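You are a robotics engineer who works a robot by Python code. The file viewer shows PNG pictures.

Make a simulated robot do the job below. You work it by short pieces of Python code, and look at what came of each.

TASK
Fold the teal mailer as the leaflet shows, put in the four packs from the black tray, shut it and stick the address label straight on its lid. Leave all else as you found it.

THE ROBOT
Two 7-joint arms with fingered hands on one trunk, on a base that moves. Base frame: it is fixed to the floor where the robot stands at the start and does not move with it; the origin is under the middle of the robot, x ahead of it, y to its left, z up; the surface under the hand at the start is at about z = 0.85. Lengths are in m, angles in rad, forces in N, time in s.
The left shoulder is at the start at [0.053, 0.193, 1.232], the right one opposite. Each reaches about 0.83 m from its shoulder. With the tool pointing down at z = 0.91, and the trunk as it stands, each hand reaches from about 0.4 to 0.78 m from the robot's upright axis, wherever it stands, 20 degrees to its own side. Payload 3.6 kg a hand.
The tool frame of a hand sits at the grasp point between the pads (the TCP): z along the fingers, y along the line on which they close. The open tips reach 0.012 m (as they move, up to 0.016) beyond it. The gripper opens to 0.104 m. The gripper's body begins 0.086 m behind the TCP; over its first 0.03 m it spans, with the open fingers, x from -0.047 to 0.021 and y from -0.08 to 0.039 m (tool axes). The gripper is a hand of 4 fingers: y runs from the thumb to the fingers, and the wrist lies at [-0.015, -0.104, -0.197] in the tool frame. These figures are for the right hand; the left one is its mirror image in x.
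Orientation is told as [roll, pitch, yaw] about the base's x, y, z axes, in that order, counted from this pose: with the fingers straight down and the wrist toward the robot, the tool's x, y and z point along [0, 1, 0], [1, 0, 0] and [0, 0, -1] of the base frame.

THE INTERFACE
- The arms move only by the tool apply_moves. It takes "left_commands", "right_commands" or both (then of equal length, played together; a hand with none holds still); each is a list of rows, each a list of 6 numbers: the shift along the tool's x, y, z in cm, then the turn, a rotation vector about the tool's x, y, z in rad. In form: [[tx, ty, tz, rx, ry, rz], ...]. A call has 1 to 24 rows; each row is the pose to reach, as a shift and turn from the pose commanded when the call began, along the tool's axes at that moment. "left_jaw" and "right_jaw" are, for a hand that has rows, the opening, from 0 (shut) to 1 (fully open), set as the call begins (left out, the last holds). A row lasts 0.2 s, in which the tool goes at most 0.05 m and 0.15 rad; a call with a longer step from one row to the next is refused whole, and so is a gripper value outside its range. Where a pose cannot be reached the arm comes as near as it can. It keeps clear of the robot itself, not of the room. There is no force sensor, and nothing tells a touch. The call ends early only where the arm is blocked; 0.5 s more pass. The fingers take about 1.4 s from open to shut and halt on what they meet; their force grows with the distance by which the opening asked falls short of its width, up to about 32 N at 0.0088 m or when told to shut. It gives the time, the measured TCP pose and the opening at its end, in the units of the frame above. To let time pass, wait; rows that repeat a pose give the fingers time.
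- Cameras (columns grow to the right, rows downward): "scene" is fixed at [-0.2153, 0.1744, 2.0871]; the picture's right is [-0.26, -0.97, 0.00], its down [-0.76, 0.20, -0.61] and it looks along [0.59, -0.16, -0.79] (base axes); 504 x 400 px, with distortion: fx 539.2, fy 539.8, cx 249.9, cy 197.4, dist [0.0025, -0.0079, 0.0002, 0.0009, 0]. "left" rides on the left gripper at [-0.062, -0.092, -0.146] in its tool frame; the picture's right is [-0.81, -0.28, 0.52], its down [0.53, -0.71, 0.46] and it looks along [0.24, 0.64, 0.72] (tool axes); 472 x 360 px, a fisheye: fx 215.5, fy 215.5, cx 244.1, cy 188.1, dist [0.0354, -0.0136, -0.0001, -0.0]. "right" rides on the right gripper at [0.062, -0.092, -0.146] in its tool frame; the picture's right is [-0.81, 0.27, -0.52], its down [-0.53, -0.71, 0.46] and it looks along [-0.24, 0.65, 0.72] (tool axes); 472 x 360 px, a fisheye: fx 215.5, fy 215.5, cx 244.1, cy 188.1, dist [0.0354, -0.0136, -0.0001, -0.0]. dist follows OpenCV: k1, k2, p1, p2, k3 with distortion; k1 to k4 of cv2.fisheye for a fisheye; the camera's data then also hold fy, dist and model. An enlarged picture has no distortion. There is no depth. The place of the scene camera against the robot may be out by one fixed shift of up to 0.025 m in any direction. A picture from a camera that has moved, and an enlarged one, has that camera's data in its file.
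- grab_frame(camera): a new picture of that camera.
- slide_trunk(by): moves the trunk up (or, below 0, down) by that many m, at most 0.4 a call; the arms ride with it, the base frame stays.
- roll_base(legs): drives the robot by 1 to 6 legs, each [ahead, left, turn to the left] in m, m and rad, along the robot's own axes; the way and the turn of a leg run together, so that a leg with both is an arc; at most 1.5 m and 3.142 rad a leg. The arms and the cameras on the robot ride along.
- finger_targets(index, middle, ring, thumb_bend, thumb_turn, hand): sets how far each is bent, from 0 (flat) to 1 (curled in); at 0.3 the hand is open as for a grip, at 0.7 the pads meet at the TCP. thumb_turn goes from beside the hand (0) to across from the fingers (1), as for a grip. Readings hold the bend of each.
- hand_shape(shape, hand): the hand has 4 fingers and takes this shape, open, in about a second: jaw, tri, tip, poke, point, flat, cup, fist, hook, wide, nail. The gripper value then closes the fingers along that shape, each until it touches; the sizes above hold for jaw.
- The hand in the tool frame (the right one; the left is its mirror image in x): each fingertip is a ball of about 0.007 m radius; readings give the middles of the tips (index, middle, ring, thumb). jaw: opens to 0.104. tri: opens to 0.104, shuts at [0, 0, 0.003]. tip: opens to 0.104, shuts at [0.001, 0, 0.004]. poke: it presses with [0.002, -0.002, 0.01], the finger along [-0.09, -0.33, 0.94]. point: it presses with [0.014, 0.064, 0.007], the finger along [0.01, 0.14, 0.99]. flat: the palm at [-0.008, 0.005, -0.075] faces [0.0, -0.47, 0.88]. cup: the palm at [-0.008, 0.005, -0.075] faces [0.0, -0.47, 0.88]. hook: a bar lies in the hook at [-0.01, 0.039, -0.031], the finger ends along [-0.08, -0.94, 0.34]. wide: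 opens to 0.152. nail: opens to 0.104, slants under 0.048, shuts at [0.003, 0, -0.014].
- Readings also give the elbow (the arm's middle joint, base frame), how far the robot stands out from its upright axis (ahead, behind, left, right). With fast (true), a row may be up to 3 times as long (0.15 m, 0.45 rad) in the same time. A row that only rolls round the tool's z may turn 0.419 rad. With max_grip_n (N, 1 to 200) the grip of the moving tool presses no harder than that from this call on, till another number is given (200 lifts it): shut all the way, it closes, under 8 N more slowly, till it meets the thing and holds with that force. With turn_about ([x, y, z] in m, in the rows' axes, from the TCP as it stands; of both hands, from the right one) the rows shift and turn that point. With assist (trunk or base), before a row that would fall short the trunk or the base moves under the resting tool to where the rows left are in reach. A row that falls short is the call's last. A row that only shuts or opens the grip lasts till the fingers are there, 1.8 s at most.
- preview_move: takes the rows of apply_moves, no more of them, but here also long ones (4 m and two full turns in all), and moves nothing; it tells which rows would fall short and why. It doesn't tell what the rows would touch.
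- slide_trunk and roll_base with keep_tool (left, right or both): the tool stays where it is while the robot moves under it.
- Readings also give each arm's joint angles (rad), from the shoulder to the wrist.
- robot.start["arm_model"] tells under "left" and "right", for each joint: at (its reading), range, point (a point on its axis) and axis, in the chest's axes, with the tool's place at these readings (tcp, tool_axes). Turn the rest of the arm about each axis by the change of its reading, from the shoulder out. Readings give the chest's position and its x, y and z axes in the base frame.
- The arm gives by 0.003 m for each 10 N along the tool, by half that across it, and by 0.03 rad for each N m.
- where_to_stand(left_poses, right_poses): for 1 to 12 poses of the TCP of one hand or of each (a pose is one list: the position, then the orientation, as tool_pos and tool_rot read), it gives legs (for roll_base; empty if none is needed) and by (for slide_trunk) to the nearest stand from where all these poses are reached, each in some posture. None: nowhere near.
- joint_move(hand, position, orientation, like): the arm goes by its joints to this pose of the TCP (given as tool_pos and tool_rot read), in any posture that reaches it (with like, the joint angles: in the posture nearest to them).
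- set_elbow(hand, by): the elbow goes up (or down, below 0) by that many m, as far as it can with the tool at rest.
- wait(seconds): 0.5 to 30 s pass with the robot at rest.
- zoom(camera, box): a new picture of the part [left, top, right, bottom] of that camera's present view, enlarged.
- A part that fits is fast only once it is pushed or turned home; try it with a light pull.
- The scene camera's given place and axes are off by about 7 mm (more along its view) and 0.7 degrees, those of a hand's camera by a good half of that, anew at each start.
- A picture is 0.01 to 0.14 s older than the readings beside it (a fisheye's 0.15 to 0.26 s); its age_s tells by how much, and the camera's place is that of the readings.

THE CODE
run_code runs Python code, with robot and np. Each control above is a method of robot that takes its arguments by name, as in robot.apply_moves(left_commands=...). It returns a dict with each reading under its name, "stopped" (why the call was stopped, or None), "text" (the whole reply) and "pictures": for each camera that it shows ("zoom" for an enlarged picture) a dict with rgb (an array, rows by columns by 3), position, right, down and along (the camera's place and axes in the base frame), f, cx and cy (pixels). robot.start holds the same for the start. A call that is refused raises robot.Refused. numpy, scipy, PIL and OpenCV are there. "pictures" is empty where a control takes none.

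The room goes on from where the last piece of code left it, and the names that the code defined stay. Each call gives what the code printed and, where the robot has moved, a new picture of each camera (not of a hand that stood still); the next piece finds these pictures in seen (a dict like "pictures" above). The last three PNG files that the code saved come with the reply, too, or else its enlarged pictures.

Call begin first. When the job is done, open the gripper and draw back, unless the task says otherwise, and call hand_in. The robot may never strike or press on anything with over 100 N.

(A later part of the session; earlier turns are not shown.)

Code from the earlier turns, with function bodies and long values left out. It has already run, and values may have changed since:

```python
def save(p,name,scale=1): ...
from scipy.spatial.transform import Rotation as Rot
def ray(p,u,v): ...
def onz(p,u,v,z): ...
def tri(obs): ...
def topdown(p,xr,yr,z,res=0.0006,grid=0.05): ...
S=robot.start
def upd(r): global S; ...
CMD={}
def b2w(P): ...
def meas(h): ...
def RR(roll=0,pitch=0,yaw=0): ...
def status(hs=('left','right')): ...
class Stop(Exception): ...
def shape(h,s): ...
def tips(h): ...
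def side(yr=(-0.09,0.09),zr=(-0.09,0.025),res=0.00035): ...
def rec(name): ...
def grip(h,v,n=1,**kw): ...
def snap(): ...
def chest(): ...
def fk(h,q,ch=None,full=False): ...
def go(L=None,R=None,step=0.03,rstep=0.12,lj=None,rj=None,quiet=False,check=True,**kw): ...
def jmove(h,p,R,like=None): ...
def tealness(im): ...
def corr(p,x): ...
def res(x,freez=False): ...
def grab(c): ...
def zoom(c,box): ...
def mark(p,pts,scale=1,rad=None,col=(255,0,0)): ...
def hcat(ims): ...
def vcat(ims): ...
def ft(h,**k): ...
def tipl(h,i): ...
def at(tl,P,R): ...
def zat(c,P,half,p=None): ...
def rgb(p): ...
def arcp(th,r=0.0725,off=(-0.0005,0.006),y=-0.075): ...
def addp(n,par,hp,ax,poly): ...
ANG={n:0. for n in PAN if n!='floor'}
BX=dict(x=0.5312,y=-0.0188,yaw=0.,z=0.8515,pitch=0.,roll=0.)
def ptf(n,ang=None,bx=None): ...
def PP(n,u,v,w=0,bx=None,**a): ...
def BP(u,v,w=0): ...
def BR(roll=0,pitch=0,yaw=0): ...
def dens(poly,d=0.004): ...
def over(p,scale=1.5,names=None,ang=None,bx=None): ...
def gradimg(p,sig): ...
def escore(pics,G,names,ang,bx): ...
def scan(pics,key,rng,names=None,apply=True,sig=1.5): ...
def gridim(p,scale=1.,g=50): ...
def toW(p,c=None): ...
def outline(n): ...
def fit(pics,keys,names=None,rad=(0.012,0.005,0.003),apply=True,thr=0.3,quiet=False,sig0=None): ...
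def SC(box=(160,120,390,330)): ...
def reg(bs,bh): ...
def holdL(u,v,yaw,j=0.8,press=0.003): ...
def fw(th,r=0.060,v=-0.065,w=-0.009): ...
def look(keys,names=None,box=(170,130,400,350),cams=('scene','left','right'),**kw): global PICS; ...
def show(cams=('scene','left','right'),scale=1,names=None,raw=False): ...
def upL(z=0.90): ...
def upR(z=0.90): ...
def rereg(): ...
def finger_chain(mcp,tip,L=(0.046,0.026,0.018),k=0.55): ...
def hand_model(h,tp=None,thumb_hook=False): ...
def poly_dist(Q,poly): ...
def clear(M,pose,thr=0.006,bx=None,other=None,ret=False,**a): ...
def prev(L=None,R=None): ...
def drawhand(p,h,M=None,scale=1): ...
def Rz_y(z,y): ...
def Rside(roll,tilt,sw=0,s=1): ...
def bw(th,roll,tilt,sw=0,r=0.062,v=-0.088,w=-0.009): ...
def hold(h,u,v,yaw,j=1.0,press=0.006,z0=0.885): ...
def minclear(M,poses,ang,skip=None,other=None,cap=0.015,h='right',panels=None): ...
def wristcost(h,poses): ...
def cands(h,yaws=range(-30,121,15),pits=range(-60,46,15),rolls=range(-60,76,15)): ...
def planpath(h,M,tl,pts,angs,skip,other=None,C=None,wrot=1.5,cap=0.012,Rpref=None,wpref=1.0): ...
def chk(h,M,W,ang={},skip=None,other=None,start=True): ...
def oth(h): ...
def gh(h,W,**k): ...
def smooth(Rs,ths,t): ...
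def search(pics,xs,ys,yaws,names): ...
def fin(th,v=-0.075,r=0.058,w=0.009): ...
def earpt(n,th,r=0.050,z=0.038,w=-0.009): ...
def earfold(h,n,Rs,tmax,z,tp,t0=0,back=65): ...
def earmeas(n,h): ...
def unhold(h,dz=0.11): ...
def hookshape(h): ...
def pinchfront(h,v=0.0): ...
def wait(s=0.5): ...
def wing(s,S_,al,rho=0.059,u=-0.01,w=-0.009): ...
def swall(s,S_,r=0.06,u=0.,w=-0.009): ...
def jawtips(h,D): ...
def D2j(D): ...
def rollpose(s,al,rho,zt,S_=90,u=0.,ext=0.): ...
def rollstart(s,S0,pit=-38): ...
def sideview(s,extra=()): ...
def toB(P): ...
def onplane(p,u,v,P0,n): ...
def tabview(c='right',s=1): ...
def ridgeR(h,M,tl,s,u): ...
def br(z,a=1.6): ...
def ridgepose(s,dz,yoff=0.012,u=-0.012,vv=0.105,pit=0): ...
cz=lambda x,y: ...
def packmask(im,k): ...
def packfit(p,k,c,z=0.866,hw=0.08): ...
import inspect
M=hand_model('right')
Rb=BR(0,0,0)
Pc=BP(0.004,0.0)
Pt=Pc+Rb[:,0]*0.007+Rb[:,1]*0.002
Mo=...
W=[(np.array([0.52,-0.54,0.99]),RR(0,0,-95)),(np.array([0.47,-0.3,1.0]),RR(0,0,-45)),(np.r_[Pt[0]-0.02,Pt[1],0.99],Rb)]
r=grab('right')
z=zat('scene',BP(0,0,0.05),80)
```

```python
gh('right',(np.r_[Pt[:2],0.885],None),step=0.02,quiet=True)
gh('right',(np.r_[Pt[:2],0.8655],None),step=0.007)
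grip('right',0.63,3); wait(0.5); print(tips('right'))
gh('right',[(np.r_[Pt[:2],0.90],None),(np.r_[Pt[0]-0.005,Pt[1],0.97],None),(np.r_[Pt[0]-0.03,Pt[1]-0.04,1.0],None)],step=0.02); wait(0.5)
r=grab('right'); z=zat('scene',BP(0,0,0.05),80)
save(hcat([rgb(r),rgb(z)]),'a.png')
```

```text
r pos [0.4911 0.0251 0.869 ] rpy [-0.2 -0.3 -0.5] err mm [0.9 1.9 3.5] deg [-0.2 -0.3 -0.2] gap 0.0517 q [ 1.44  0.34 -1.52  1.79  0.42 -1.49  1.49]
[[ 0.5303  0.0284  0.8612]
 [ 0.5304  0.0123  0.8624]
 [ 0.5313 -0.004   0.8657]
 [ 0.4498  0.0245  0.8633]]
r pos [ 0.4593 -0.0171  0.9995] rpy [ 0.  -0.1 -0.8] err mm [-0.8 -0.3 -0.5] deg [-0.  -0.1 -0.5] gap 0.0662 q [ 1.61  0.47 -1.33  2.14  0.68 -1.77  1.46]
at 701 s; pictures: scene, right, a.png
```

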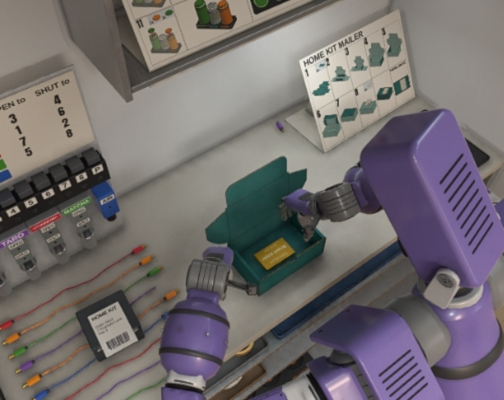

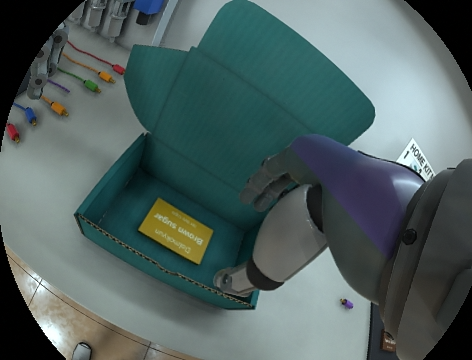

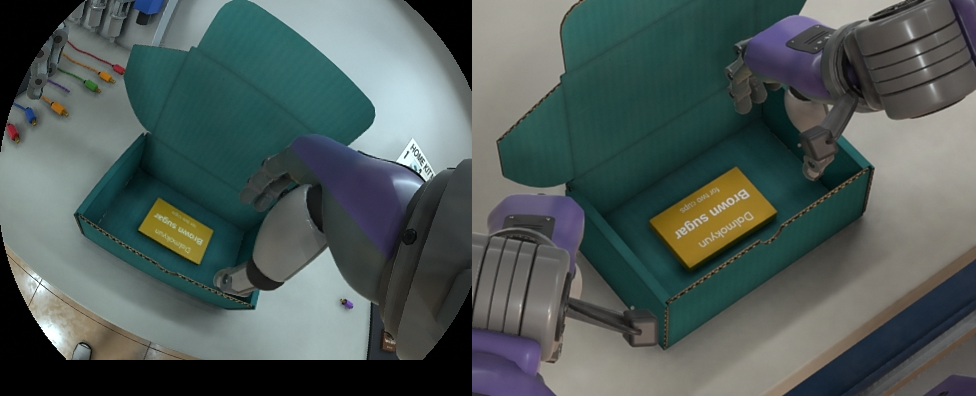

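```python
print(BX,ANG)
for zz in (0.865,0.868):
    packfit(z,'yellow',BP(0,0)[:2],zz); packfit(r,'yellow',BP(0,0)[:2],zz)
```

```text
{'x': 0.4840857509665538, 'y': 0.016277914540490785, 'yaw': -0.31778506677370544, 'z': 0.8515, 'pitch': 0, 'roll': 0} {'F': 89.71692596453208, 'B': 83.01663210671435, 'lid': 3.114929823980965, 'T': -3.0522046439374213, 'eFl': 90, 'eBl': 90, 'Sl': 88, 'Ml': 88, 'Il': 92, 'Dl': 1.9055212734602036, 'eFr': 90, 'eBr': 91, 'Sr': 88, 'Mr': 85, 'Ir': 95, 'Dr': -2.047065280107623}
yellow [0.4929 0.0179] [0.0581 0.0949] -1.1
yellow [0.4911 0.0177] [0.0581 0.0934] -1.0
yellow [0.4915 0.0191] [0.0581 0.0946] -1.1
yellow [0.4898 0.018 ] [0.0577 0.0923] -1.2
at 701 s; pictures: none, as the robot has not moved
```

```python
go(R=[(np.array([0.44,-0.3,1.0]),RR(0,0,-4)),(np.array([0.43,-0.56,0.96]),RR(0,0,-4))]); wait(0.6)
print([ (k,S[k]) for k in S if 'elbow' in k]); print(b2w(np.array(S['right_elbow'])))
r=grab('right'); im=topdown(r,(0.34,0.68),(-0.78,-0.46),0.866,0.0005,0.02); save(hcat([rgb(r),im]),'a.png')
```

```text
r pos [ 0.4304 -0.56    0.9601] rpy [ 0.1 -0.1 -4.1] err mm [0.4 0.  0.1] deg [ 0.1 -0.1 -0.1] gap 0.0662 q [ 1.34  1.69 -1.26  1.58  1.69 -0.62 -0.07]
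[('left_elbow', [0.0173, 0.221, 1.1695]), ('right_elbow', [0.3029, -0.7341, 1.2412])]
[ 0.0564 -0.508   1.2412]
at 706 s; pictures: scene, right, a.png
```

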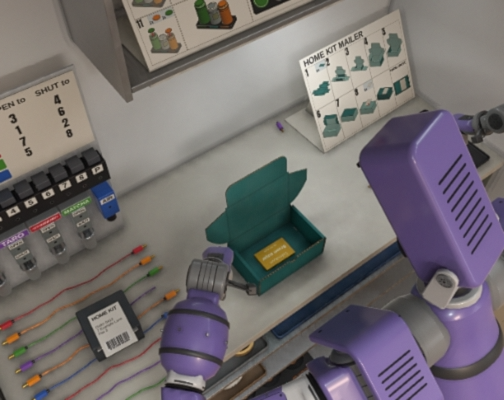

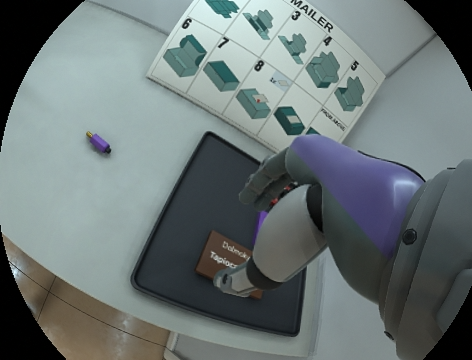

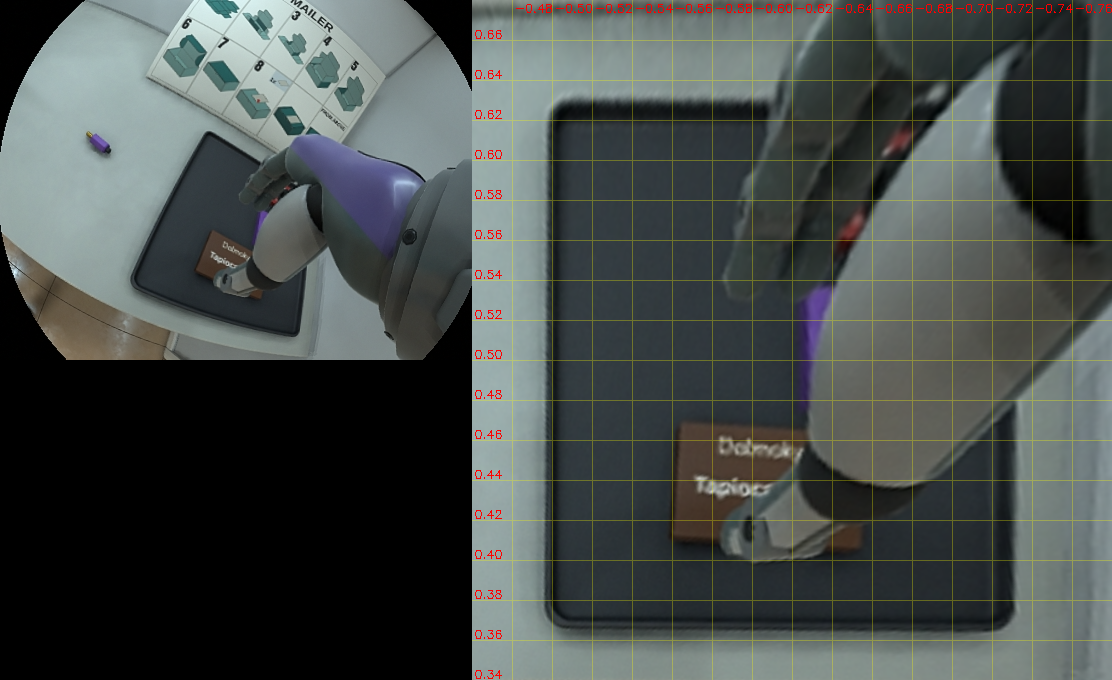

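```python
R=RR(0,0,-3.5); P=np.array([0.4362,-0.593])
go(R=(np.r_[P,0.893],R),rj=0.66,step=0.02); wait(0.6)
print(tips('right'))
e=CMD['right'][0]-meas('right')[0]
gh('right',(np.r_[P+e[:2]*0.7,0.8665],None),step=0.008); print(tips('right'))
r=grab('right'); save(rgb(r),'a.png')
```

```text
r pos [ 0.4363 -0.5942  0.8933] rpy [ 0.2  0.1 -3.6] err mm [ 0.1 -1.2  0.3] deg [ 0.2  0.  -0.1] gap 0.0689 q [ 1.27  1.56 -1.34  1.33  1.93 -0.5  -0.38]
[[ 0.4779 -0.5915  0.8886]
 [ 0.4764 -0.6079  0.8893]
 [ 0.4767 -0.6249  0.8927]
 [ 0.3935 -0.5915  0.8909]]
r pos [ 0.4369 -0.5919  0.8673] rpy [ 0.1 -0.1 -3.6] err mm [0.9 0.1 0.8] deg [ 0.1 -0.1 -0.1] gap 0.0689 q [ 1.23  1.51 -1.36  1.28  1.99 -0.44 -0.44]
[[ 0.4784 -0.589   0.8629]
 [ 0.4769 -0.6053  0.8636]
 [ 0.4772 -0.6224  0.867 ]
 [ 0.3939 -0.589   0.8652]]
at 709 s; pictures: scene, right, a.png
```

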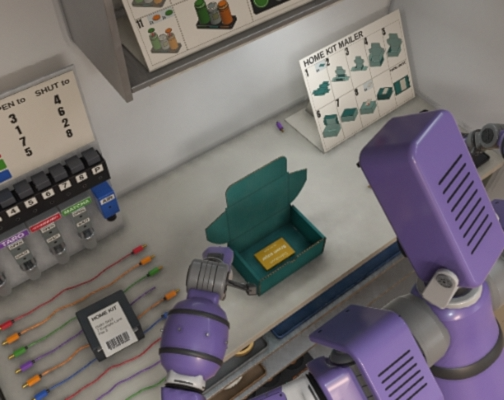

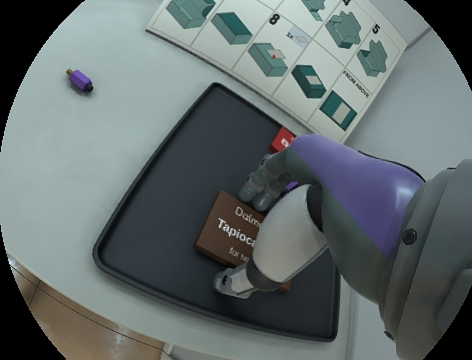

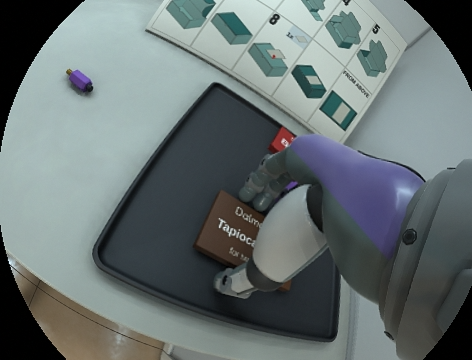

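```python
gh('right',(CMD['right'][0]+[0,-0.001,-0.0018],None),step=0.008)
r=grip('right',0.0,1,max_grip_n=8); status(['right']); print(tips('right')); Pg=meas('right')
gh('right',(CMD['right'][0]+[0,0,0.04],None),step=0.008); wait(0.5)
r=grab('right'); save(rgb(r),'a.png'); print(S['right_fingertips'])
```

```text
r pos [ 0.4368 -0.5913  0.8657] rpy [ 0.1 -0.2 -3.7] err mm [0.7 1.7 1. ] deg [ 0.  -0.2 -0.2] gap 0.0689 q [ 1.22  1.51 -1.36  1.28  2.   -0.44 -0.45]
r pos [ 0.4367 -0.5918  0.8662] rpy [-0.1 -0.3 -3.7] err mm [0.6 1.2 1.5] deg [-0.1 -0.3 -0.2] gap 0.058 q [ 1.22  1.51 -1.36  1.28  2.   -0.43 -0.45]
[[ 0.4702 -0.588   0.8626]
 [ 0.471  -0.605   0.8614]
 [ 0.4679 -0.6206  0.8667]
 [ 0.399  -0.5892  0.8632]]
r pos [ 0.435  -0.5934  0.9041] rpy [ 0.1 -0.1 -3.7] err mm [-1.  -0.4 -0.6] deg [ 0.  -0.1 -0.2] gap 0.0527 q [ 1.26  1.58 -1.31  1.35  1.91 -0.52 -0.36]
[[0.0054, 0.0315, 0.0037], [-0.0111, 0.0321, 0.0041], [-0.028, 0.0277, 0.0], [0.0013, -0.0372, 0.0033]]
at 712 s; pictures: scene, right, a.png
```

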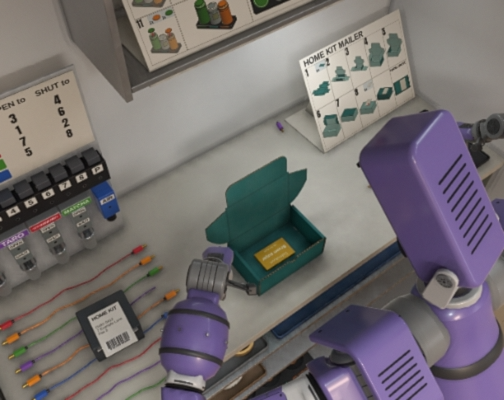

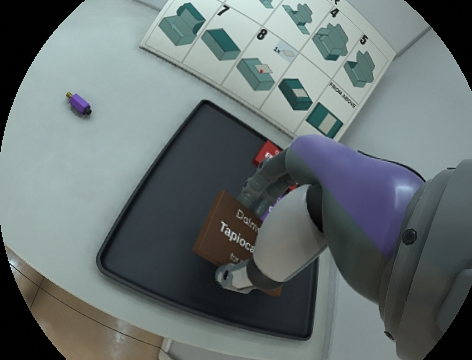

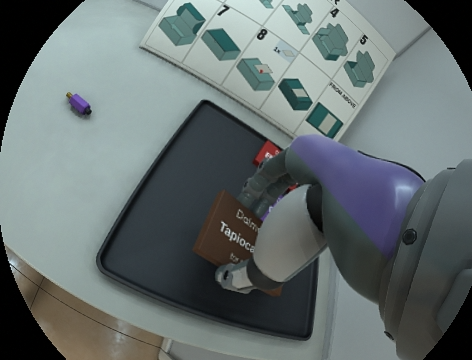

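```python
def carry(off,zt=0.96,c=(0.490,0.018),via=None):
    global Pt
    Rb=RR(0,0,-0.7); Pt=np.r_[c,0]-Rb[:,0]*off[0]-Rb[:,1]*off[1]
    p0=CMD['right'][0]
    go(R=[(np.r_[p0[:2]+[-0.005,0.015],0.96],None),(np.array([0.45,-0.3,1.0]),RR(0,0,-2) if via is None else via),(np.r_[Pt[0]-0.02,Pt[1],0.99],Rb),(np.r_[Pt[:2],zt],Rb)],step=0.025,rstep=0.1); wait(0.6)
    r=grab('right'); z=zat('scene',BP(0,0,0.05),60); l=zat('left',BP(0,0,0.05),60)
    save(hcat([rgb(r),rgb(z),rgb(l)]),'a.png'); return r,z,l
r,z,l=carry((-0.018,-0.0015),0.94)
```

```text
r pos [0.4925 0.0362 0.9404] rpy [ 0.1 -0.1 -0.7] err mm [0.7 0.2 0.4] deg [ 0.1 -0.1 -0. ] gap 0.0518 q [ 1.55  0.3  -1.43  1.86  0.55 -1.63  1.45]
at 720 s; pictures: scene, right, a.png
```

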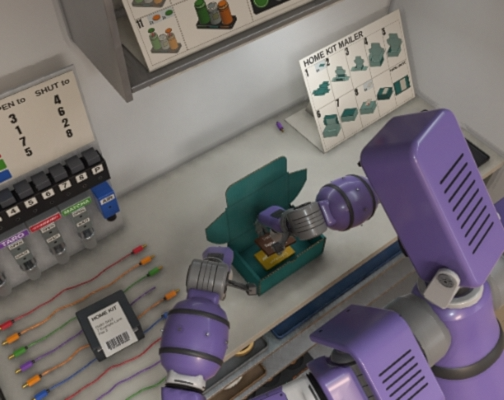

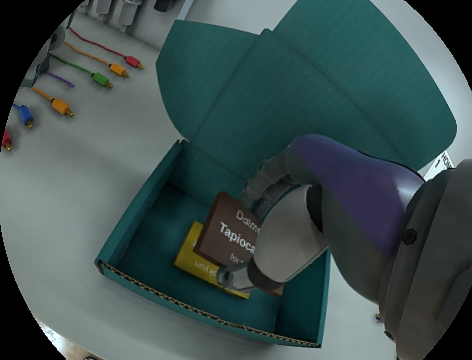

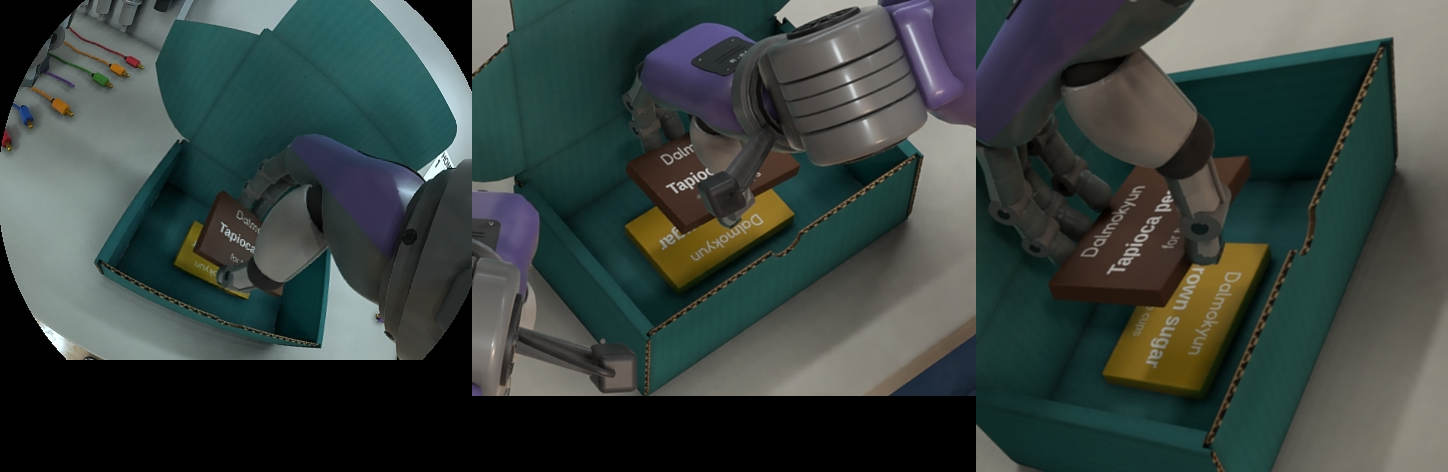

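```python
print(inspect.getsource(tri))
for n,a,b in [('b FL',(212,220),(187,293)),('b BL',(155,160),(75,286)),('b FR',(327,161),(273,157)),('y FL',(210,278),(227,384)),('y BL',(153,222),(127,375)),('y FR',(322,207),(294,244))]:
    try: print(n,tri([(z,a),(l,b)]))
    except Exception as e: print(n,tri(z,a,l,b))
```

```text
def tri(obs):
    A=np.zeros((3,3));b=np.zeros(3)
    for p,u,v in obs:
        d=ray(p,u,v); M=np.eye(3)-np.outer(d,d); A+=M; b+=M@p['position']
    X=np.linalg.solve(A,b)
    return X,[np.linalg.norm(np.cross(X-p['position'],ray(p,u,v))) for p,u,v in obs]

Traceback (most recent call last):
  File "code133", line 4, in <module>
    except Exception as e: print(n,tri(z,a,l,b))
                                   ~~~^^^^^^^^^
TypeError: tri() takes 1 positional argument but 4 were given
at 720 s; pictures: none, as the robot has not moved
```

```python
for n,a,b in [('b FL',(212,220),(187,293)),('b BL',(155,160),(75,286)),('b FR',(327,161),(273,157)),('y FL',(210,278),(227,384)),('y BL',(153,222),(127,375)),('y FR',(322,207),(294,244))]:
    print(n,tri([(z,*a),(l,*b)]))
```

```text
b FL (array([0.469 , 0.0568, 0.9304]), [np.float64(0.0029237973783906197), np.float64(0.002923797378390718)])
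b BL (array([0.5256, 0.0588, 0.9324]), [np.float64(0.0015473818363912607), np.float64(0.00154738183639126)])
b FR (array([ 0.4632, -0.0299,  0.9234]), [np.float64(0.0026781086077268903), np.float64(0.002678108607726551)])
y FL (array([0.4725, 0.0529, 0.8501]), [np.float64(0.003221381378071049), np.float64(0.0032213813780711505)])
y BL (array([0.5353, 0.0524, 0.8404]), [np.float64(0.0010745761734820653), np.float64(0.001074576173482016)])
y FR (array([ 0.4666, -0.0349,  0.8586]), [np.float64(0.003425475190614354), np.float64(0.003425475190614416)])
at 720 s; pictures: none, as the robot has not moved
```

```python
def lower_touch(h,z0,zmin,dz=0.0015,thr=0.0012):
    gh(h,(np.r_[CMD[h][0][:2],z0+0.008],None),step=0.02,quiet=True)
    gh(h,(np.r_[CMD[h][0][:2],z0],None),step=0.005,quiet=True)
    e0=meas(h)[0][2]-CMD[h][0][2]; out=[(z0,e0)]
    while CMD[h][0][2]>zmin:
        gh(h,(CMD[h][0]-[0,0,dz],None),quiet=True); e=meas(h)[0][2]-CMD[h][0][2]; out.append((CMD[h][0][2],e))
        if e-e0>thr: break
    print(np.round(np.array(out)*1000,1).tolist())
lower_touch('right',0.887,0.877)
status(['right'])
r=grab('right'); z=zat('scene',BP(0,0,0.05),60); l=zat('left',BP(0,0,0.05),60)
save(hcat([rgb(r),rgb(z),rgb(l)]),'a.png')
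```

```text
[[887.0, 0.1], [885.5, -0.8], [884.0, 0.5], [882.5, 2.1]]
r pos [0.491  0.0373 0.8846] rpy [ 0.  -0.2 -0.7] err mm [-0.7  1.4  2.1] deg [-0.  -0.2 -0. ] gap 0.0517 q [ 1.46  0.3  -1.51  1.78  0.45 -1.52  1.48]
at 723 s; pictures: scene, right, a.png
```

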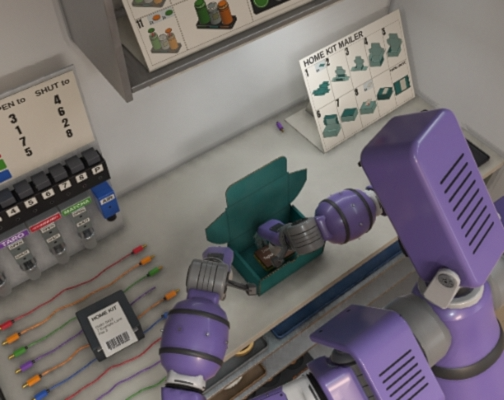

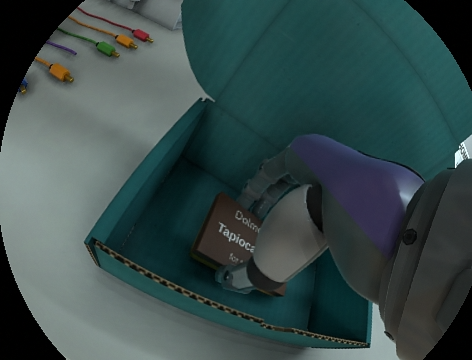

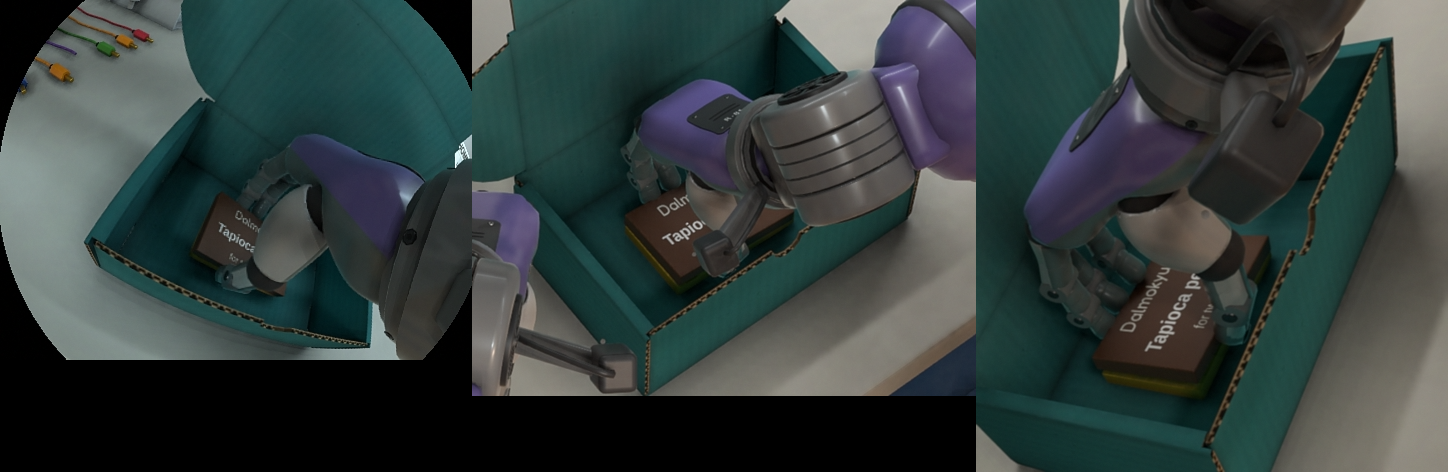

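```python
def release_out():
    grip('right',0.62,3); wait(0.5)
    p=CMD['right'][0]
    gh('right',[(p+[-0.001,0,0.03],None),(np.r_[p[0]-0.006,p[1],0.97],None),(np.r_[p[0]-0.03,p[1]-0.05,1.0],None)],step=0.02); wait(0.5)
    r=grab('right'); z=zat('scene',BP(0,0,0.05),60)
    save(hcat([rgb(r),rgb(z)]),'b.png'); return r,z
r,z=release_out()
go(R=[(np.array([0.45,-0.3,1.0]),RR(0,0,-10)),(np.array([0.47,-0.58,0.96]),RR(0,0,-45))]); wait(0.6)
print(b2w(np.array(S['right_elbow'])))
r=grab('right'); im=topdown(r,(0.40,0.68),(-0.78,-0.52),0.866,0.0005,0.02); save(hcat([rgb(r),im]),'a.png')
```

```text
r pos [ 0.4624 -0.0137  1.0011] rpy [ 0.2 -0.2 -0.8] err mm [0.7 0.3 1.1] deg [ 0.2 -0.2 -0.1] gap 0.0655 q [ 1.6   0.46 -1.33  2.13  0.68 -1.77  1.46]
r pos [ 0.4707 -0.5797  0.9607] rpy [  0.3   0.  -44.6] err mm [0.7 0.3 0.7] deg [ 0.2 -0.2  0.4] gap 0.0655 q [ 1.3   1.5  -1.11  1.58  0.97 -0.99  1.06]
[ 0.101  -0.5039  1.2138]
at 733 s; pictures: scene, right, b.png, a.png
```

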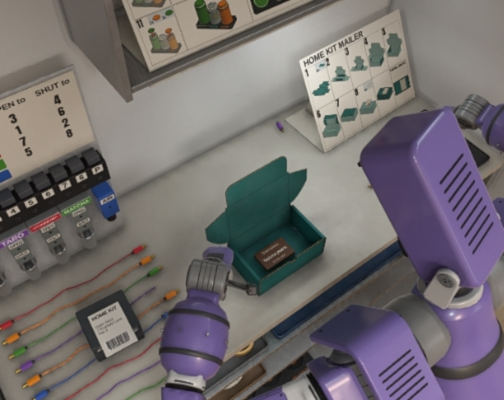

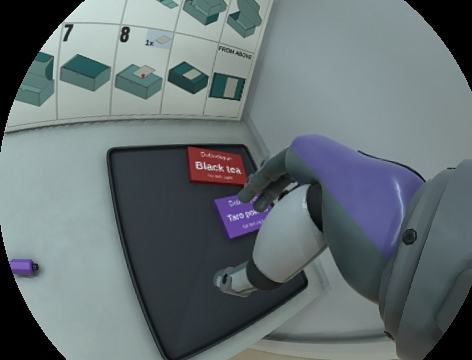

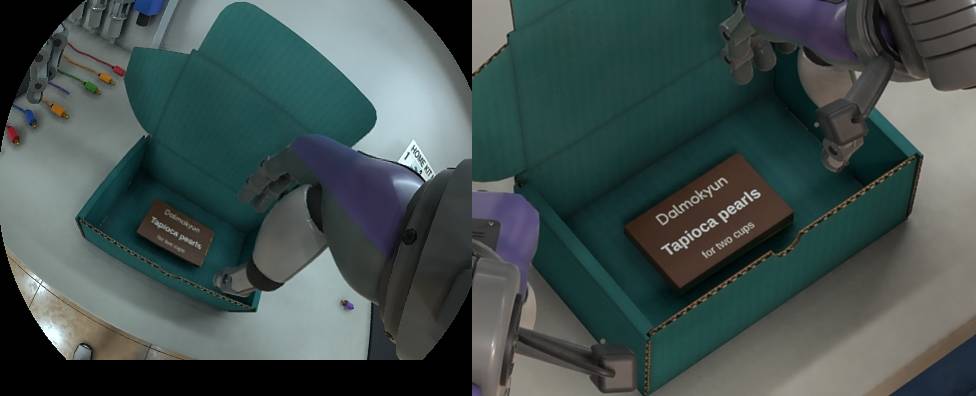

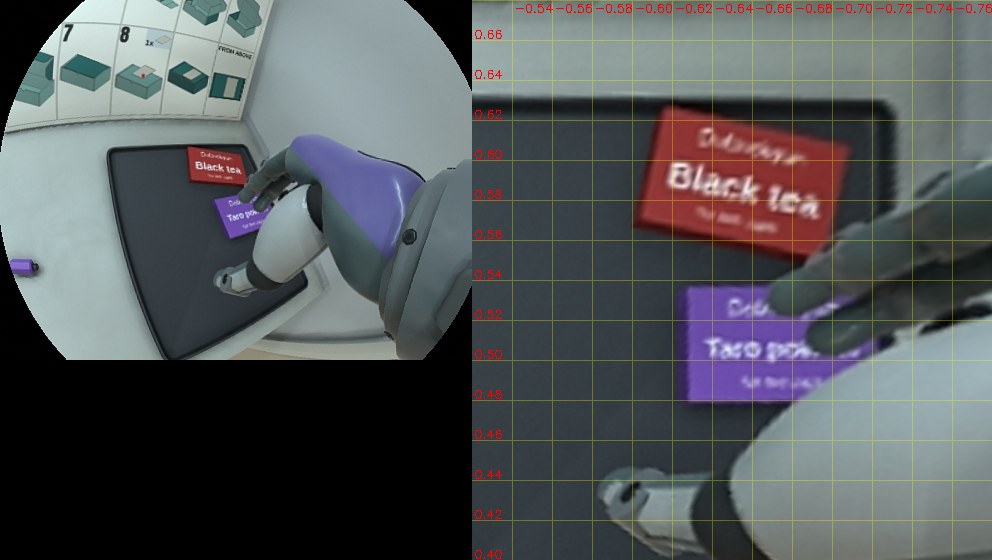

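```python
R=RR(0,0,-2); P=np.array([0.5045,-0.654])
go(R=[(np.array([0.495,-0.63,0.94]),RR(0,0,-10)),(np.r_[P,0.89],R)],rj=0.66,step=0.02); wait(0.6)
print(tips('right'), b2w(np.array(S['right_elbow'])))
r=grab('right'); im=topdown(r,(0.44,0.64),(-0.76,-0.56),0.867,0.0004,0.02); save(hcat([rgb(r),im]),'a.png')
```

```text
r pos [ 0.5046 -0.6533  0.8907] rpy [ 0.3  0.1 -2.1] err mm [0.1 0.7 0.7] deg [ 0.3  0.  -0.1] gap 0.0682 q [ 1.36  1.07 -0.92  0.43  1.86 -0.91 -0.9 ]
[[ 0.5445 -0.6495  0.887 ]
 [ 0.5439 -0.6658  0.8881]
 [ 0.5449 -0.6835  0.8911]
 [ 0.4613 -0.6518  0.8878]] [ 0.2041 -0.4593  1.1517]
at 736 s; pictures: scene, right, a.png
```

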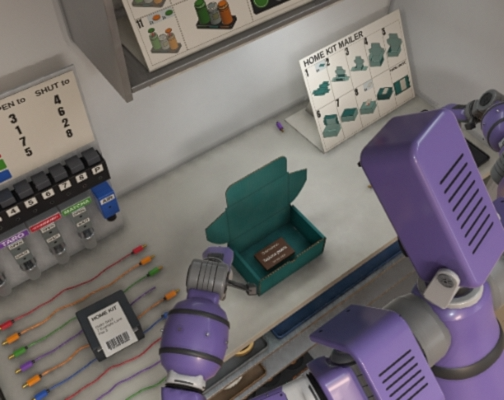

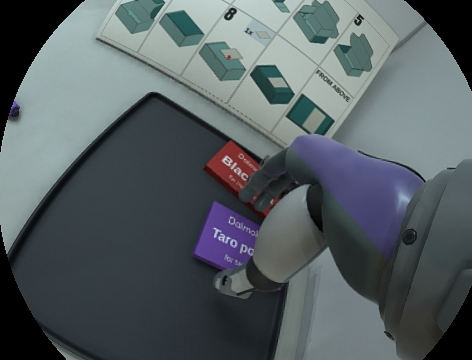

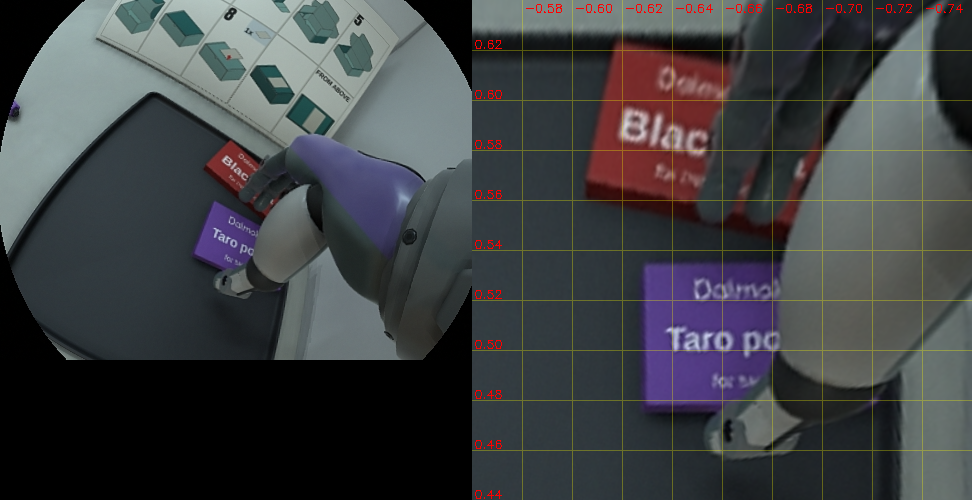

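```python
gh('right',(np.r_[P+[0.0005,-0.001],0.8648],None),step=0.006); print(tips('right'))
r=grip('right',0.0,1,max_grip_n=8); status(['right']); print(tips('right')); Pg=meas('right')
gh('right',(CMD['right'][0]+[-0.003,0.003,0.04],None),step=0.008); wait(0.5)
r=grab('right'); save(rgb(r),'a.png'); print(S['right_fingertips'])
```

```text
PREVIEW 0 5 [('right hand would fall short', 'row 5 (row 5: the arm is stretched; short by 0.006 m and 0.0 rad; the last pose is in reach with the trunk moved by -0.05 m; with assist the robot looks for a place from which the rows are in reach)')]
Traceback (most recent call last):
  File "code138", line 1, in <module>
    gh('right',(np.r_[P+[0.0005,-0.001],0.8648],None),step=0.006); print(tips('right'))
    ~~^^^^^^^^^^^^^^^^^^^^^^^^^^^^^^^^^^^^^^^^^^^^^^^^^^^^^^^^^^^
  File "code64", line 10, in gh
    def gh(h,W,**k): return go(**{('L' if h=='left' else 'R'):W},**k)
                            ~~^^^^^^^^^^^^^^^^^^^^^^^^^^^^^^^^^^^^^^^
  File "code14", line 11, in go
    if bad: print('PREVIEW',i,n,bad); raise Stop('preview')
                                      ^^^^^^^^^^^^^^^^^^^^^
Stop: preview
at 736 s; pictures: scene
```

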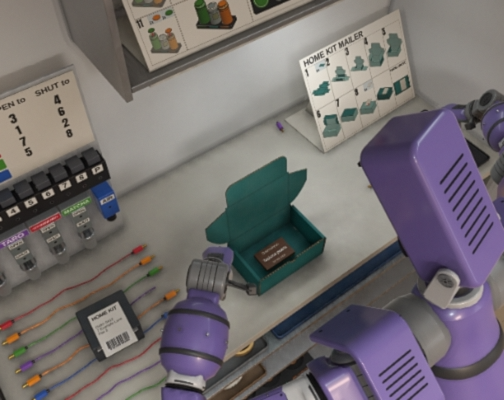

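```python
gh('right',(CMD['right'][0]+[0,0,0.03],None),quiet=True)
print({k:S[k] for k in S if 'chest' in k or 'trunk' in k})
r=robot.slide_trunk(by=-0.07,keep_tool='both'); upd(r); print(r['stopped']); print({k:S[k] for k in S if 'chest' in k or 'trunk' in k})
status()
```

```text
{'trunk travel left (down, up)': [-0.459, 0.077], 'chest position': [0.1018, -0.2696, 1.2393], 'chest axes': [[0.8634, 0.3373, -0.3753], [-0.3639, 0.9315, 0.0], [0.3496, 0.1365, 0.9269]]}
None
{'trunk travel left (down, up)': [-0.389, 0.147], 'chest position': [0.1192, -0.2627, 1.1678], 'chest axes': [[0.8149, 0.3183, -0.4844], [-0.3638, 0.9315, 0.0], [0.4512, 0.1762, 0.8749]]}
l pos [0.4301 0.2198 1.0231] rpy [ -0.1  -0.2 -39.8] err mm [ 0.1 -0.2  3.1] deg [-0.2 -0.1  0.2] gap 0.056 q [ 1.29  1.31 -0.46  2.28  1.53 -1.31  0.18]
r pos [ 0.5051 -0.6532  0.9204] rpy [ 0.1  0.1 -2.1] err mm [0.6 0.8 0.4] deg [ 0.1  0.1 -0.1] gap 0.0682 q [ 1.57  1.33 -0.98  0.84  1.77 -1.01 -0.6 ]
at 738 s; pictures: scene, right
```

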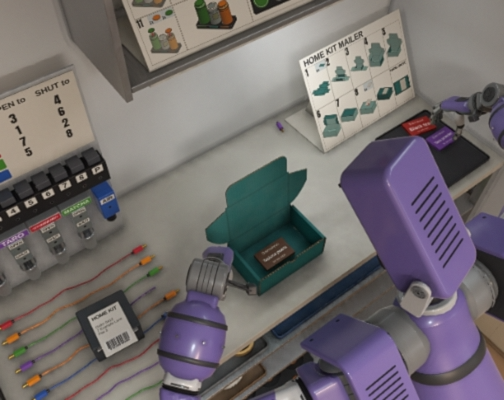

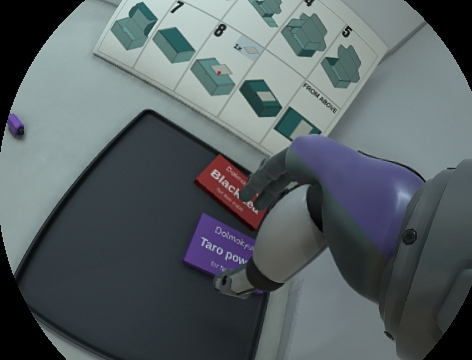

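```python
gh('right',(np.r_[P+[0.0,-0.001],0.885],None),step=0.02); print(tips('right'))
gh('right',(np.r_[P+[0.0,-0.001],0.8648],None),step=0.006); print(tips('right'))
r=grip('right',0.0,1,max_grip_n=8); status(['right']); print(tips('right')); Pg=meas('right')
gh('right',(CMD['right'][0]+[-0.003,0.003,0.04],None),step=0.008); wait(0.5)
r=grab('right'); save(rgb(r),'a.png'); print(S['right_fingertips'])
```

```text
r pos [ 0.5046 -0.6545  0.8848] rpy [ 0.2  0.1 -2.1] err mm [ 0.1  0.5 -0.2] deg [ 0.2  0.1 -0.1] gap 0.0682 q [ 1.48  1.3  -0.97  0.79  1.83 -0.94 -0.66]
[[ 0.5458 -0.6503  0.8804]
 [ 0.5455 -0.6675  0.8822]
 [ 0.5461 -0.6844  0.8844]
 [ 0.4626 -0.6526  0.8812]]
r pos [ 0.5052 -0.6554  0.8656] rpy [ 0.1 -0.1 -2.2] err mm [ 0.7 -0.4  0.8] deg [ 0.1 -0.1 -0.2] gap 0.0684 q [ 1.44  1.28 -0.96  0.76  1.86 -0.91 -0.7 ]
[[ 0.5464 -0.6513  0.8614]
 [ 0.5461 -0.6685  0.8632]
 [ 0.5467 -0.6853  0.8654]
 [ 0.4632 -0.6535  0.8618]]
r pos [ 0.5055 -0.6552  0.866 ] rpy [ 0.  -0.2 -2.2] err mm [ 1.  -0.2  1.2] deg [-0.  -0.2 -0.2] gap 0.0558 q [ 1.44  1.28 -0.96  0.76  1.86 -0.9  -0.7 ]
[[ 0.538  -0.6498  0.8627]
 [ 0.5391 -0.6684  0.8622]
 [ 0.5378 -0.6847  0.8659]
 [ 0.4673 -0.6539  0.8628]]
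r pos [ 0.5011 -0.6507  0.905 ] rpy [ 0.1  0.2 -2. ] err mm [-0.4  1.3  0.2] deg [ 0.1  0.2 -0. ] gap 0.0537 q [ 1.49  1.34 -0.95  0.86  1.79 -0.97 -0.6 ]
[[0.0066, 0.0322, 0.0034], [-0.0118, 0.0343, 0.0045], [-0.0282, 0.0334, 0.0002], [-0.0002, -0.0353, 0.0038]]
at 743 s; pictures: scene, right, a.png
```

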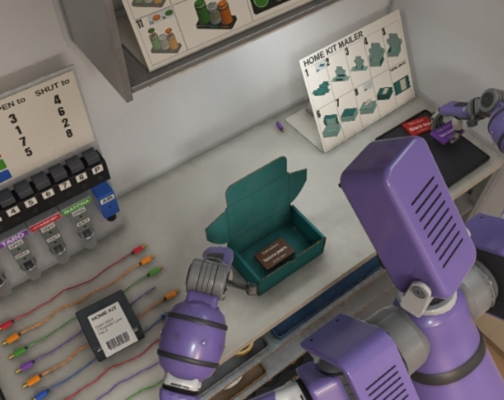

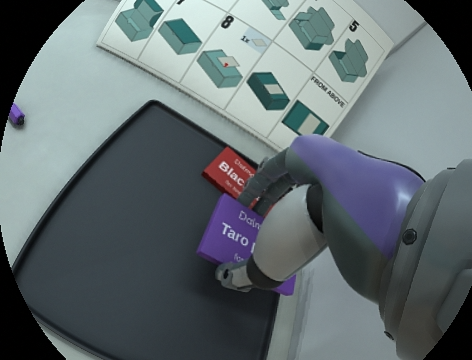

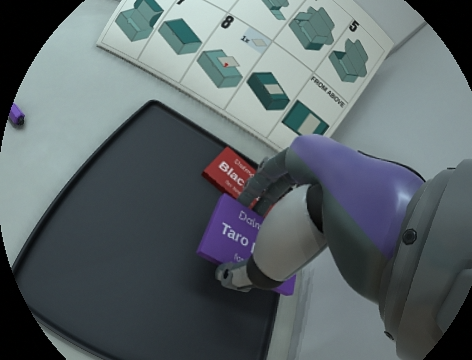

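```python
r,z,l=carry((-0.021,-0.001),0.94,c=(0.489,0.018))
lower_touch('right',0.902,0.888); status(['right'])
r=grab('right'); z=zat('scene',BP(0,0,0.05),60); l=zat('left',BP(0,0,0.05),60)
save(hcat([rgb(r),rgb(z),rgb(l)]),'a.png')
```

```text
r pos [0.4919 0.0404 0.9406] rpy [-0.1 -0.1 -0.9] err mm [1.6 1.4 0.6] deg [-0.1 -0.1 -0.2] gap 0.0525 q [ 1.99  0.3  -1.54  1.97  0.85 -1.66  1.63]
[[902.0, 0.0], [900.5, 0.8], [899.0, 1.2], [897.5, 0.4], [896.0, -0.5], [894.5, 0.5], [893.0, 1.3]]
r pos [0.491  0.0395 0.8943] rpy [-0.1 -0.1 -0.9] err mm [0.7 0.5 1.3] deg [-0.1 -0.1 -0.2] gap 0.0522 q [ 1.9   0.3  -1.61  1.95  0.74 -1.61  1.65]
at 756 s; pictures: scene, right, a.png
```

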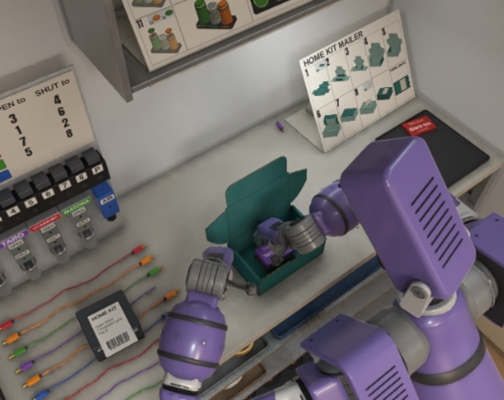

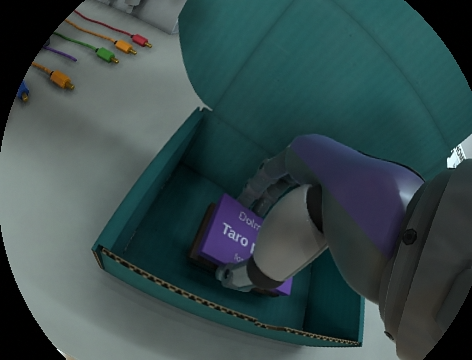

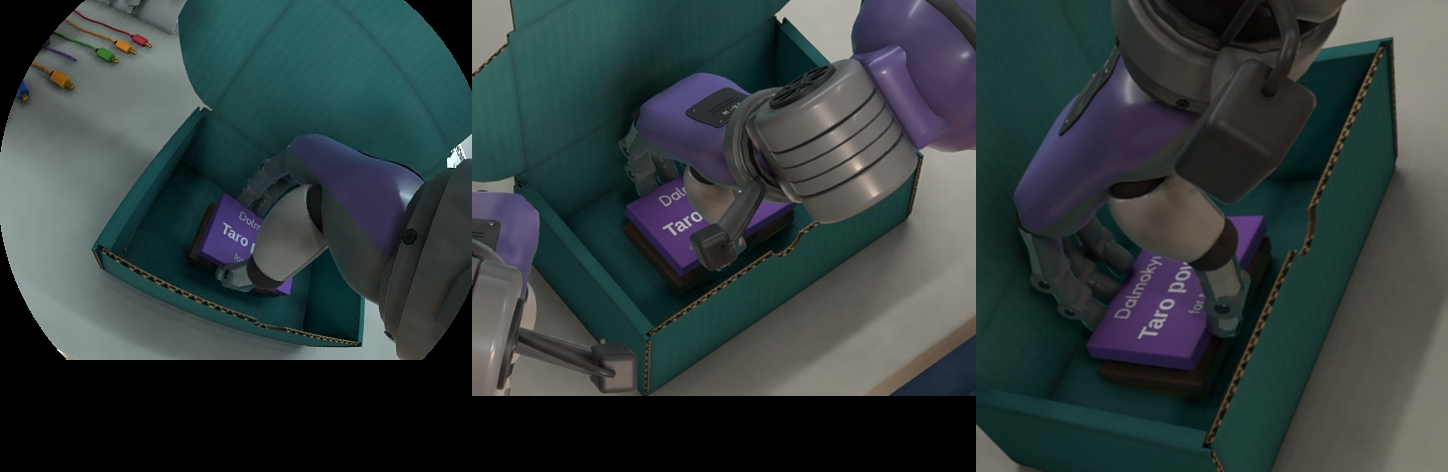

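```python
gh('right',(CMD['right'][0]-[0,0,0.002],None))
r,z=release_out()
go(R=[(np.array([0.45,-0.3,1.0]),RR(0,0,-20)),(np.array([0.50,-0.60,0.94]),RR(0,0,-60))]); wait(0.6)
print(b2w(np.array(S['right_elbow'])))
r=grab('right'); im=topdown(r,(0.50,0.72),(-0.78,-0.56),0.866,0.0004,0.02); save(hcat([rgb(r),im]),'a.png'); packfit(r,'red',(0.588,-0.655))
```

```text
r pos [0.4903 0.0396 0.8915] rpy [-0.1 -0.1 -0.9] err mm [-0.   0.6  0.5] deg [-0.1 -0.1 -0.2] gap 0.0522 q [ 1.9   0.3  -1.61  1.95  0.73 -1.61  1.66]
r pos [ 0.4595 -0.0112  1.0012] rpy [-0.1 -0.1 -0.9] err mm [-0.8 -0.2  1.2] deg [-0.1 -0.1 -0.2] gap 0.0661 q [ 2.09  0.47 -1.42  2.19  1.01 -1.77  1.63]
r pos [ 0.5004 -0.5999  0.9384] rpy [ -0.1   0.2 -59.9] err mm [ 0.4  0.1 -1.6] deg [0.1 0.1 0.1] gap 0.0662 q [ 1.8   1.43 -1.32  1.48  0.94 -1.27  1.19]
[ 0.1441 -0.4978  1.1448]
red [ 0.5876 -0.6554] [0.0601 0.0982] -13.1
at 767 s; pictures: scene, right, b.png, a.png
```

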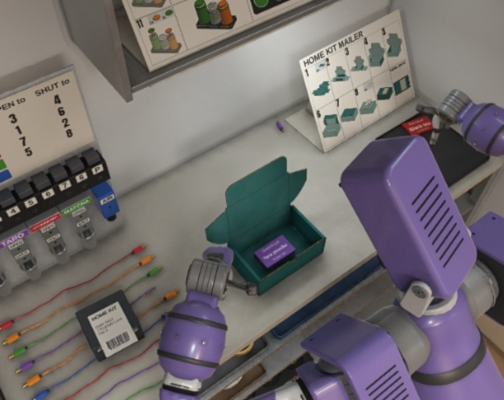

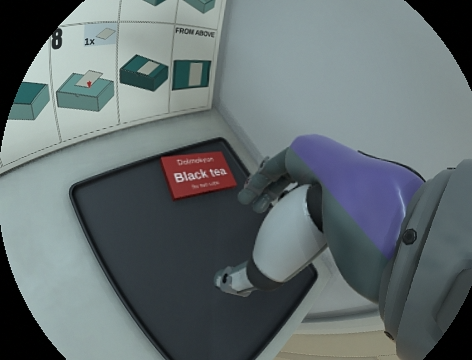

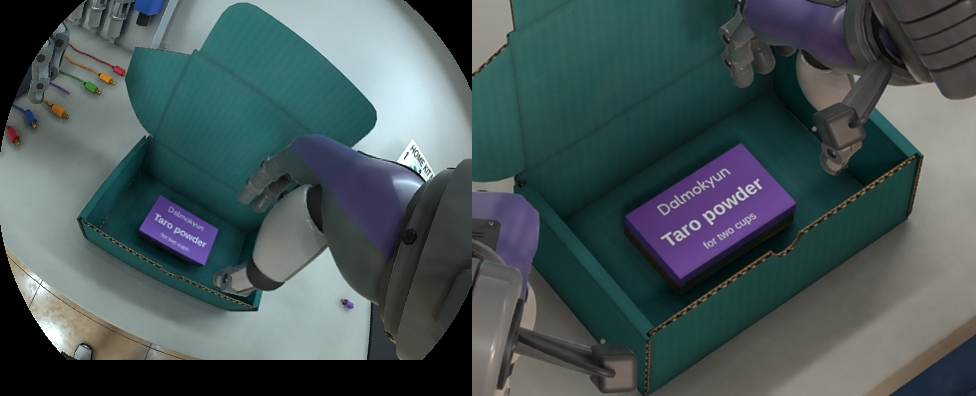

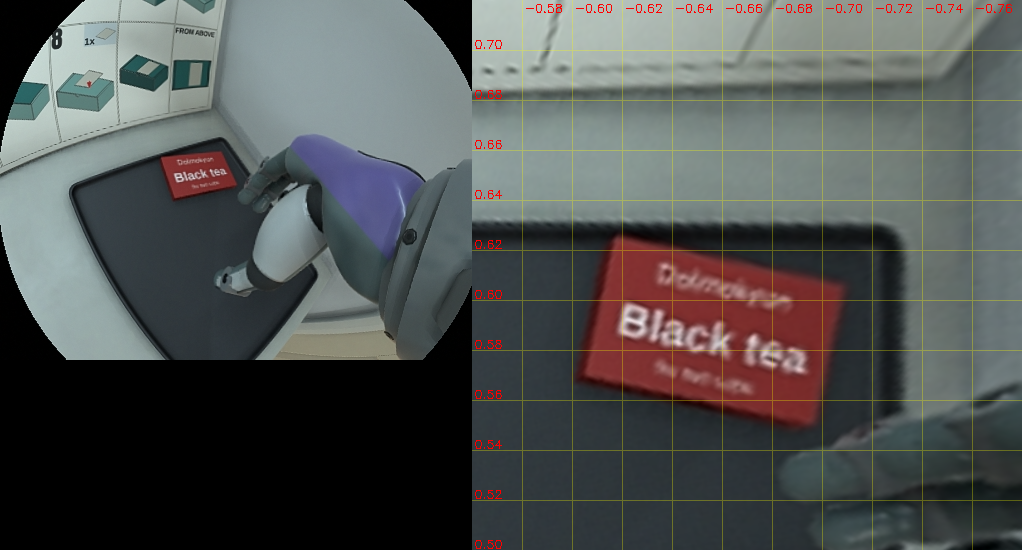

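```python
z=zoom('scene',[295,10,425,160])
b=onz(z,160,378,0.8505); print(b)
d=ray(z,92,133); o=z['position']; t=(b[1]-o[1])/d[1]; print(o+t*d)
print(onz(z,52,288,0.8505))
save(z['rgb'],'a.png')
```

```text
[ 0.69   -0.3417  0.8505]
[ 0.8453 -0.3417  1.1088]
[ 0.8834 -0.3349  0.8505]
at 767 s; pictures: a.png
```

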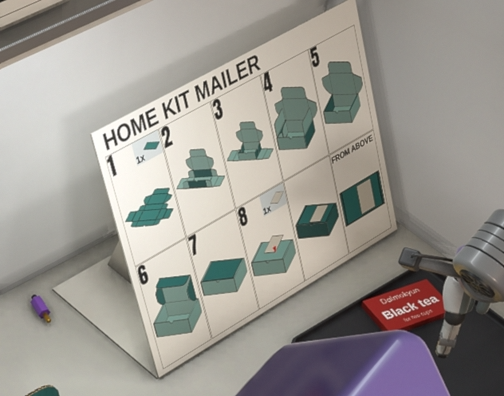

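```python
R=RR(0,0,-102.5); c=np.array([0.588,-0.6568,0]); P=(c+R[:,0]*0.008)[:2]
go(R=[(np.array([0.56,-0.63,0.93]),RR(0,0,-95)),(np.r_[P,0.888],R)],rj=1.0,step=0.02); wait(0.6)
print(tips('right'), b2w(np.array(S['right_elbow'])))
r=grab('right'); im=topdown(r,(0.50,0.70),(-0.76,-0.56),0.867,0.0004,0.02); z=zat('scene',np.r_[P,0.87],42); save(hcat([rgb(r),im,rgb(z)]),'a.png')
```

```text
PREVIEW 0 10 [('right hand would fall short', 'row 8, 9, 10 (row 8: the arm is stretched; short by 0.007 m and 0.017 rad; no clear posture reaches the last pose from here; it does with the base 0.1 m ahead and 0.0 to the left; it does with the tool turned by [0.087, -0.524, 0.0] rad about the base axes; with assist the robot looks for a place from which the rows are in reach)')]
Traceback (most recent call last):
  File "code144", line 2, in <module>
    go(R=[(np.array([0.56,-0.63,0.93]),RR(0,0,-95)),(np.r_[P,0.888],R)],rj=1.0,step=0.02); wait(0.6)
    ~~^^^^^^^^^^^^^^^^^^^^^^^^^^^^^^^^^^^^^^^^^^^^^^^^^^^^^^^^^^^^^^^^^^^^^^^^^^^^^^^^^^^
  File "code14", line 11, in go
    if bad: print('PREVIEW',i,n,bad); raise Stop('preview')
                                      ^^^^^^^^^^^^^^^^^^^^^
Stop: preview
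at 767 s; pictures: scene
```

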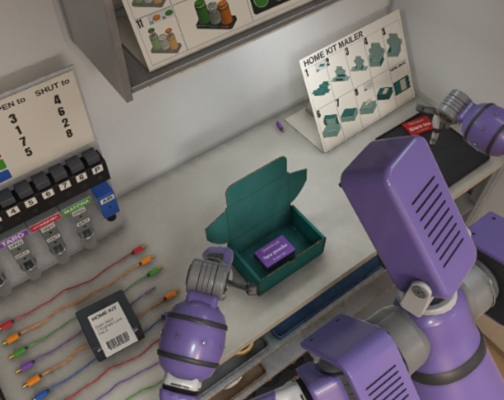

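```python
r=robot.slide_trunk(by=-0.06,keep_tool='both'); upd(r); print(r['stopped']); status()
print(b2w(np.array(S['left_elbow'])),b2w(np.array(S['right_elbow'])))
R=RR(0,0,-102.5)@Rot.from_rotvec([0,np.radians(7),0]).as_matrix(); print(R[:,2])
P=(c+R[:,0]*0.006)[:2]
prev(None,[(np.array([0.56,-0.63,0.93]),RR(0,0,-95)),(np.r_[P,0.888],R),(np.r_[P,0.865],R)])
```

```text
None
l pos [0.4298 0.2209 1.0216] rpy [ -0.1  -0.2 -39.8] err mm [-0.2  0.9  1.6] deg [-0.2 -0.1  0.2] gap 0.056 q [ 1.55  1.24 -0.41  2.24  1.64 -1.52  0.23]
r pos [ 0.5001 -0.6001  0.9397] rpy [  0.   -0.1 -59.9] err mm [ 0.1 -0.1 -0.3] deg [-0.1 -0.1  0.1] gap 0.0662 q [ 2.07  1.46 -1.36  1.52  0.98 -1.41  1.1 ]
[0.2008 0.4842 1.0572] [ 0.1468 -0.5018  1.1018]
[ 0.119  -0.0264 -0.9925]
[('right hand would fall short', 'row 2, 3 (row 2: the arm is stretched; short by 0.003 m and 0.0 rad; the last pose is in reach with the trunk moved by -0.05 m; with assist the robot looks for a place from which the rows are in reach)')]
at 769 s; pictures: scene
```

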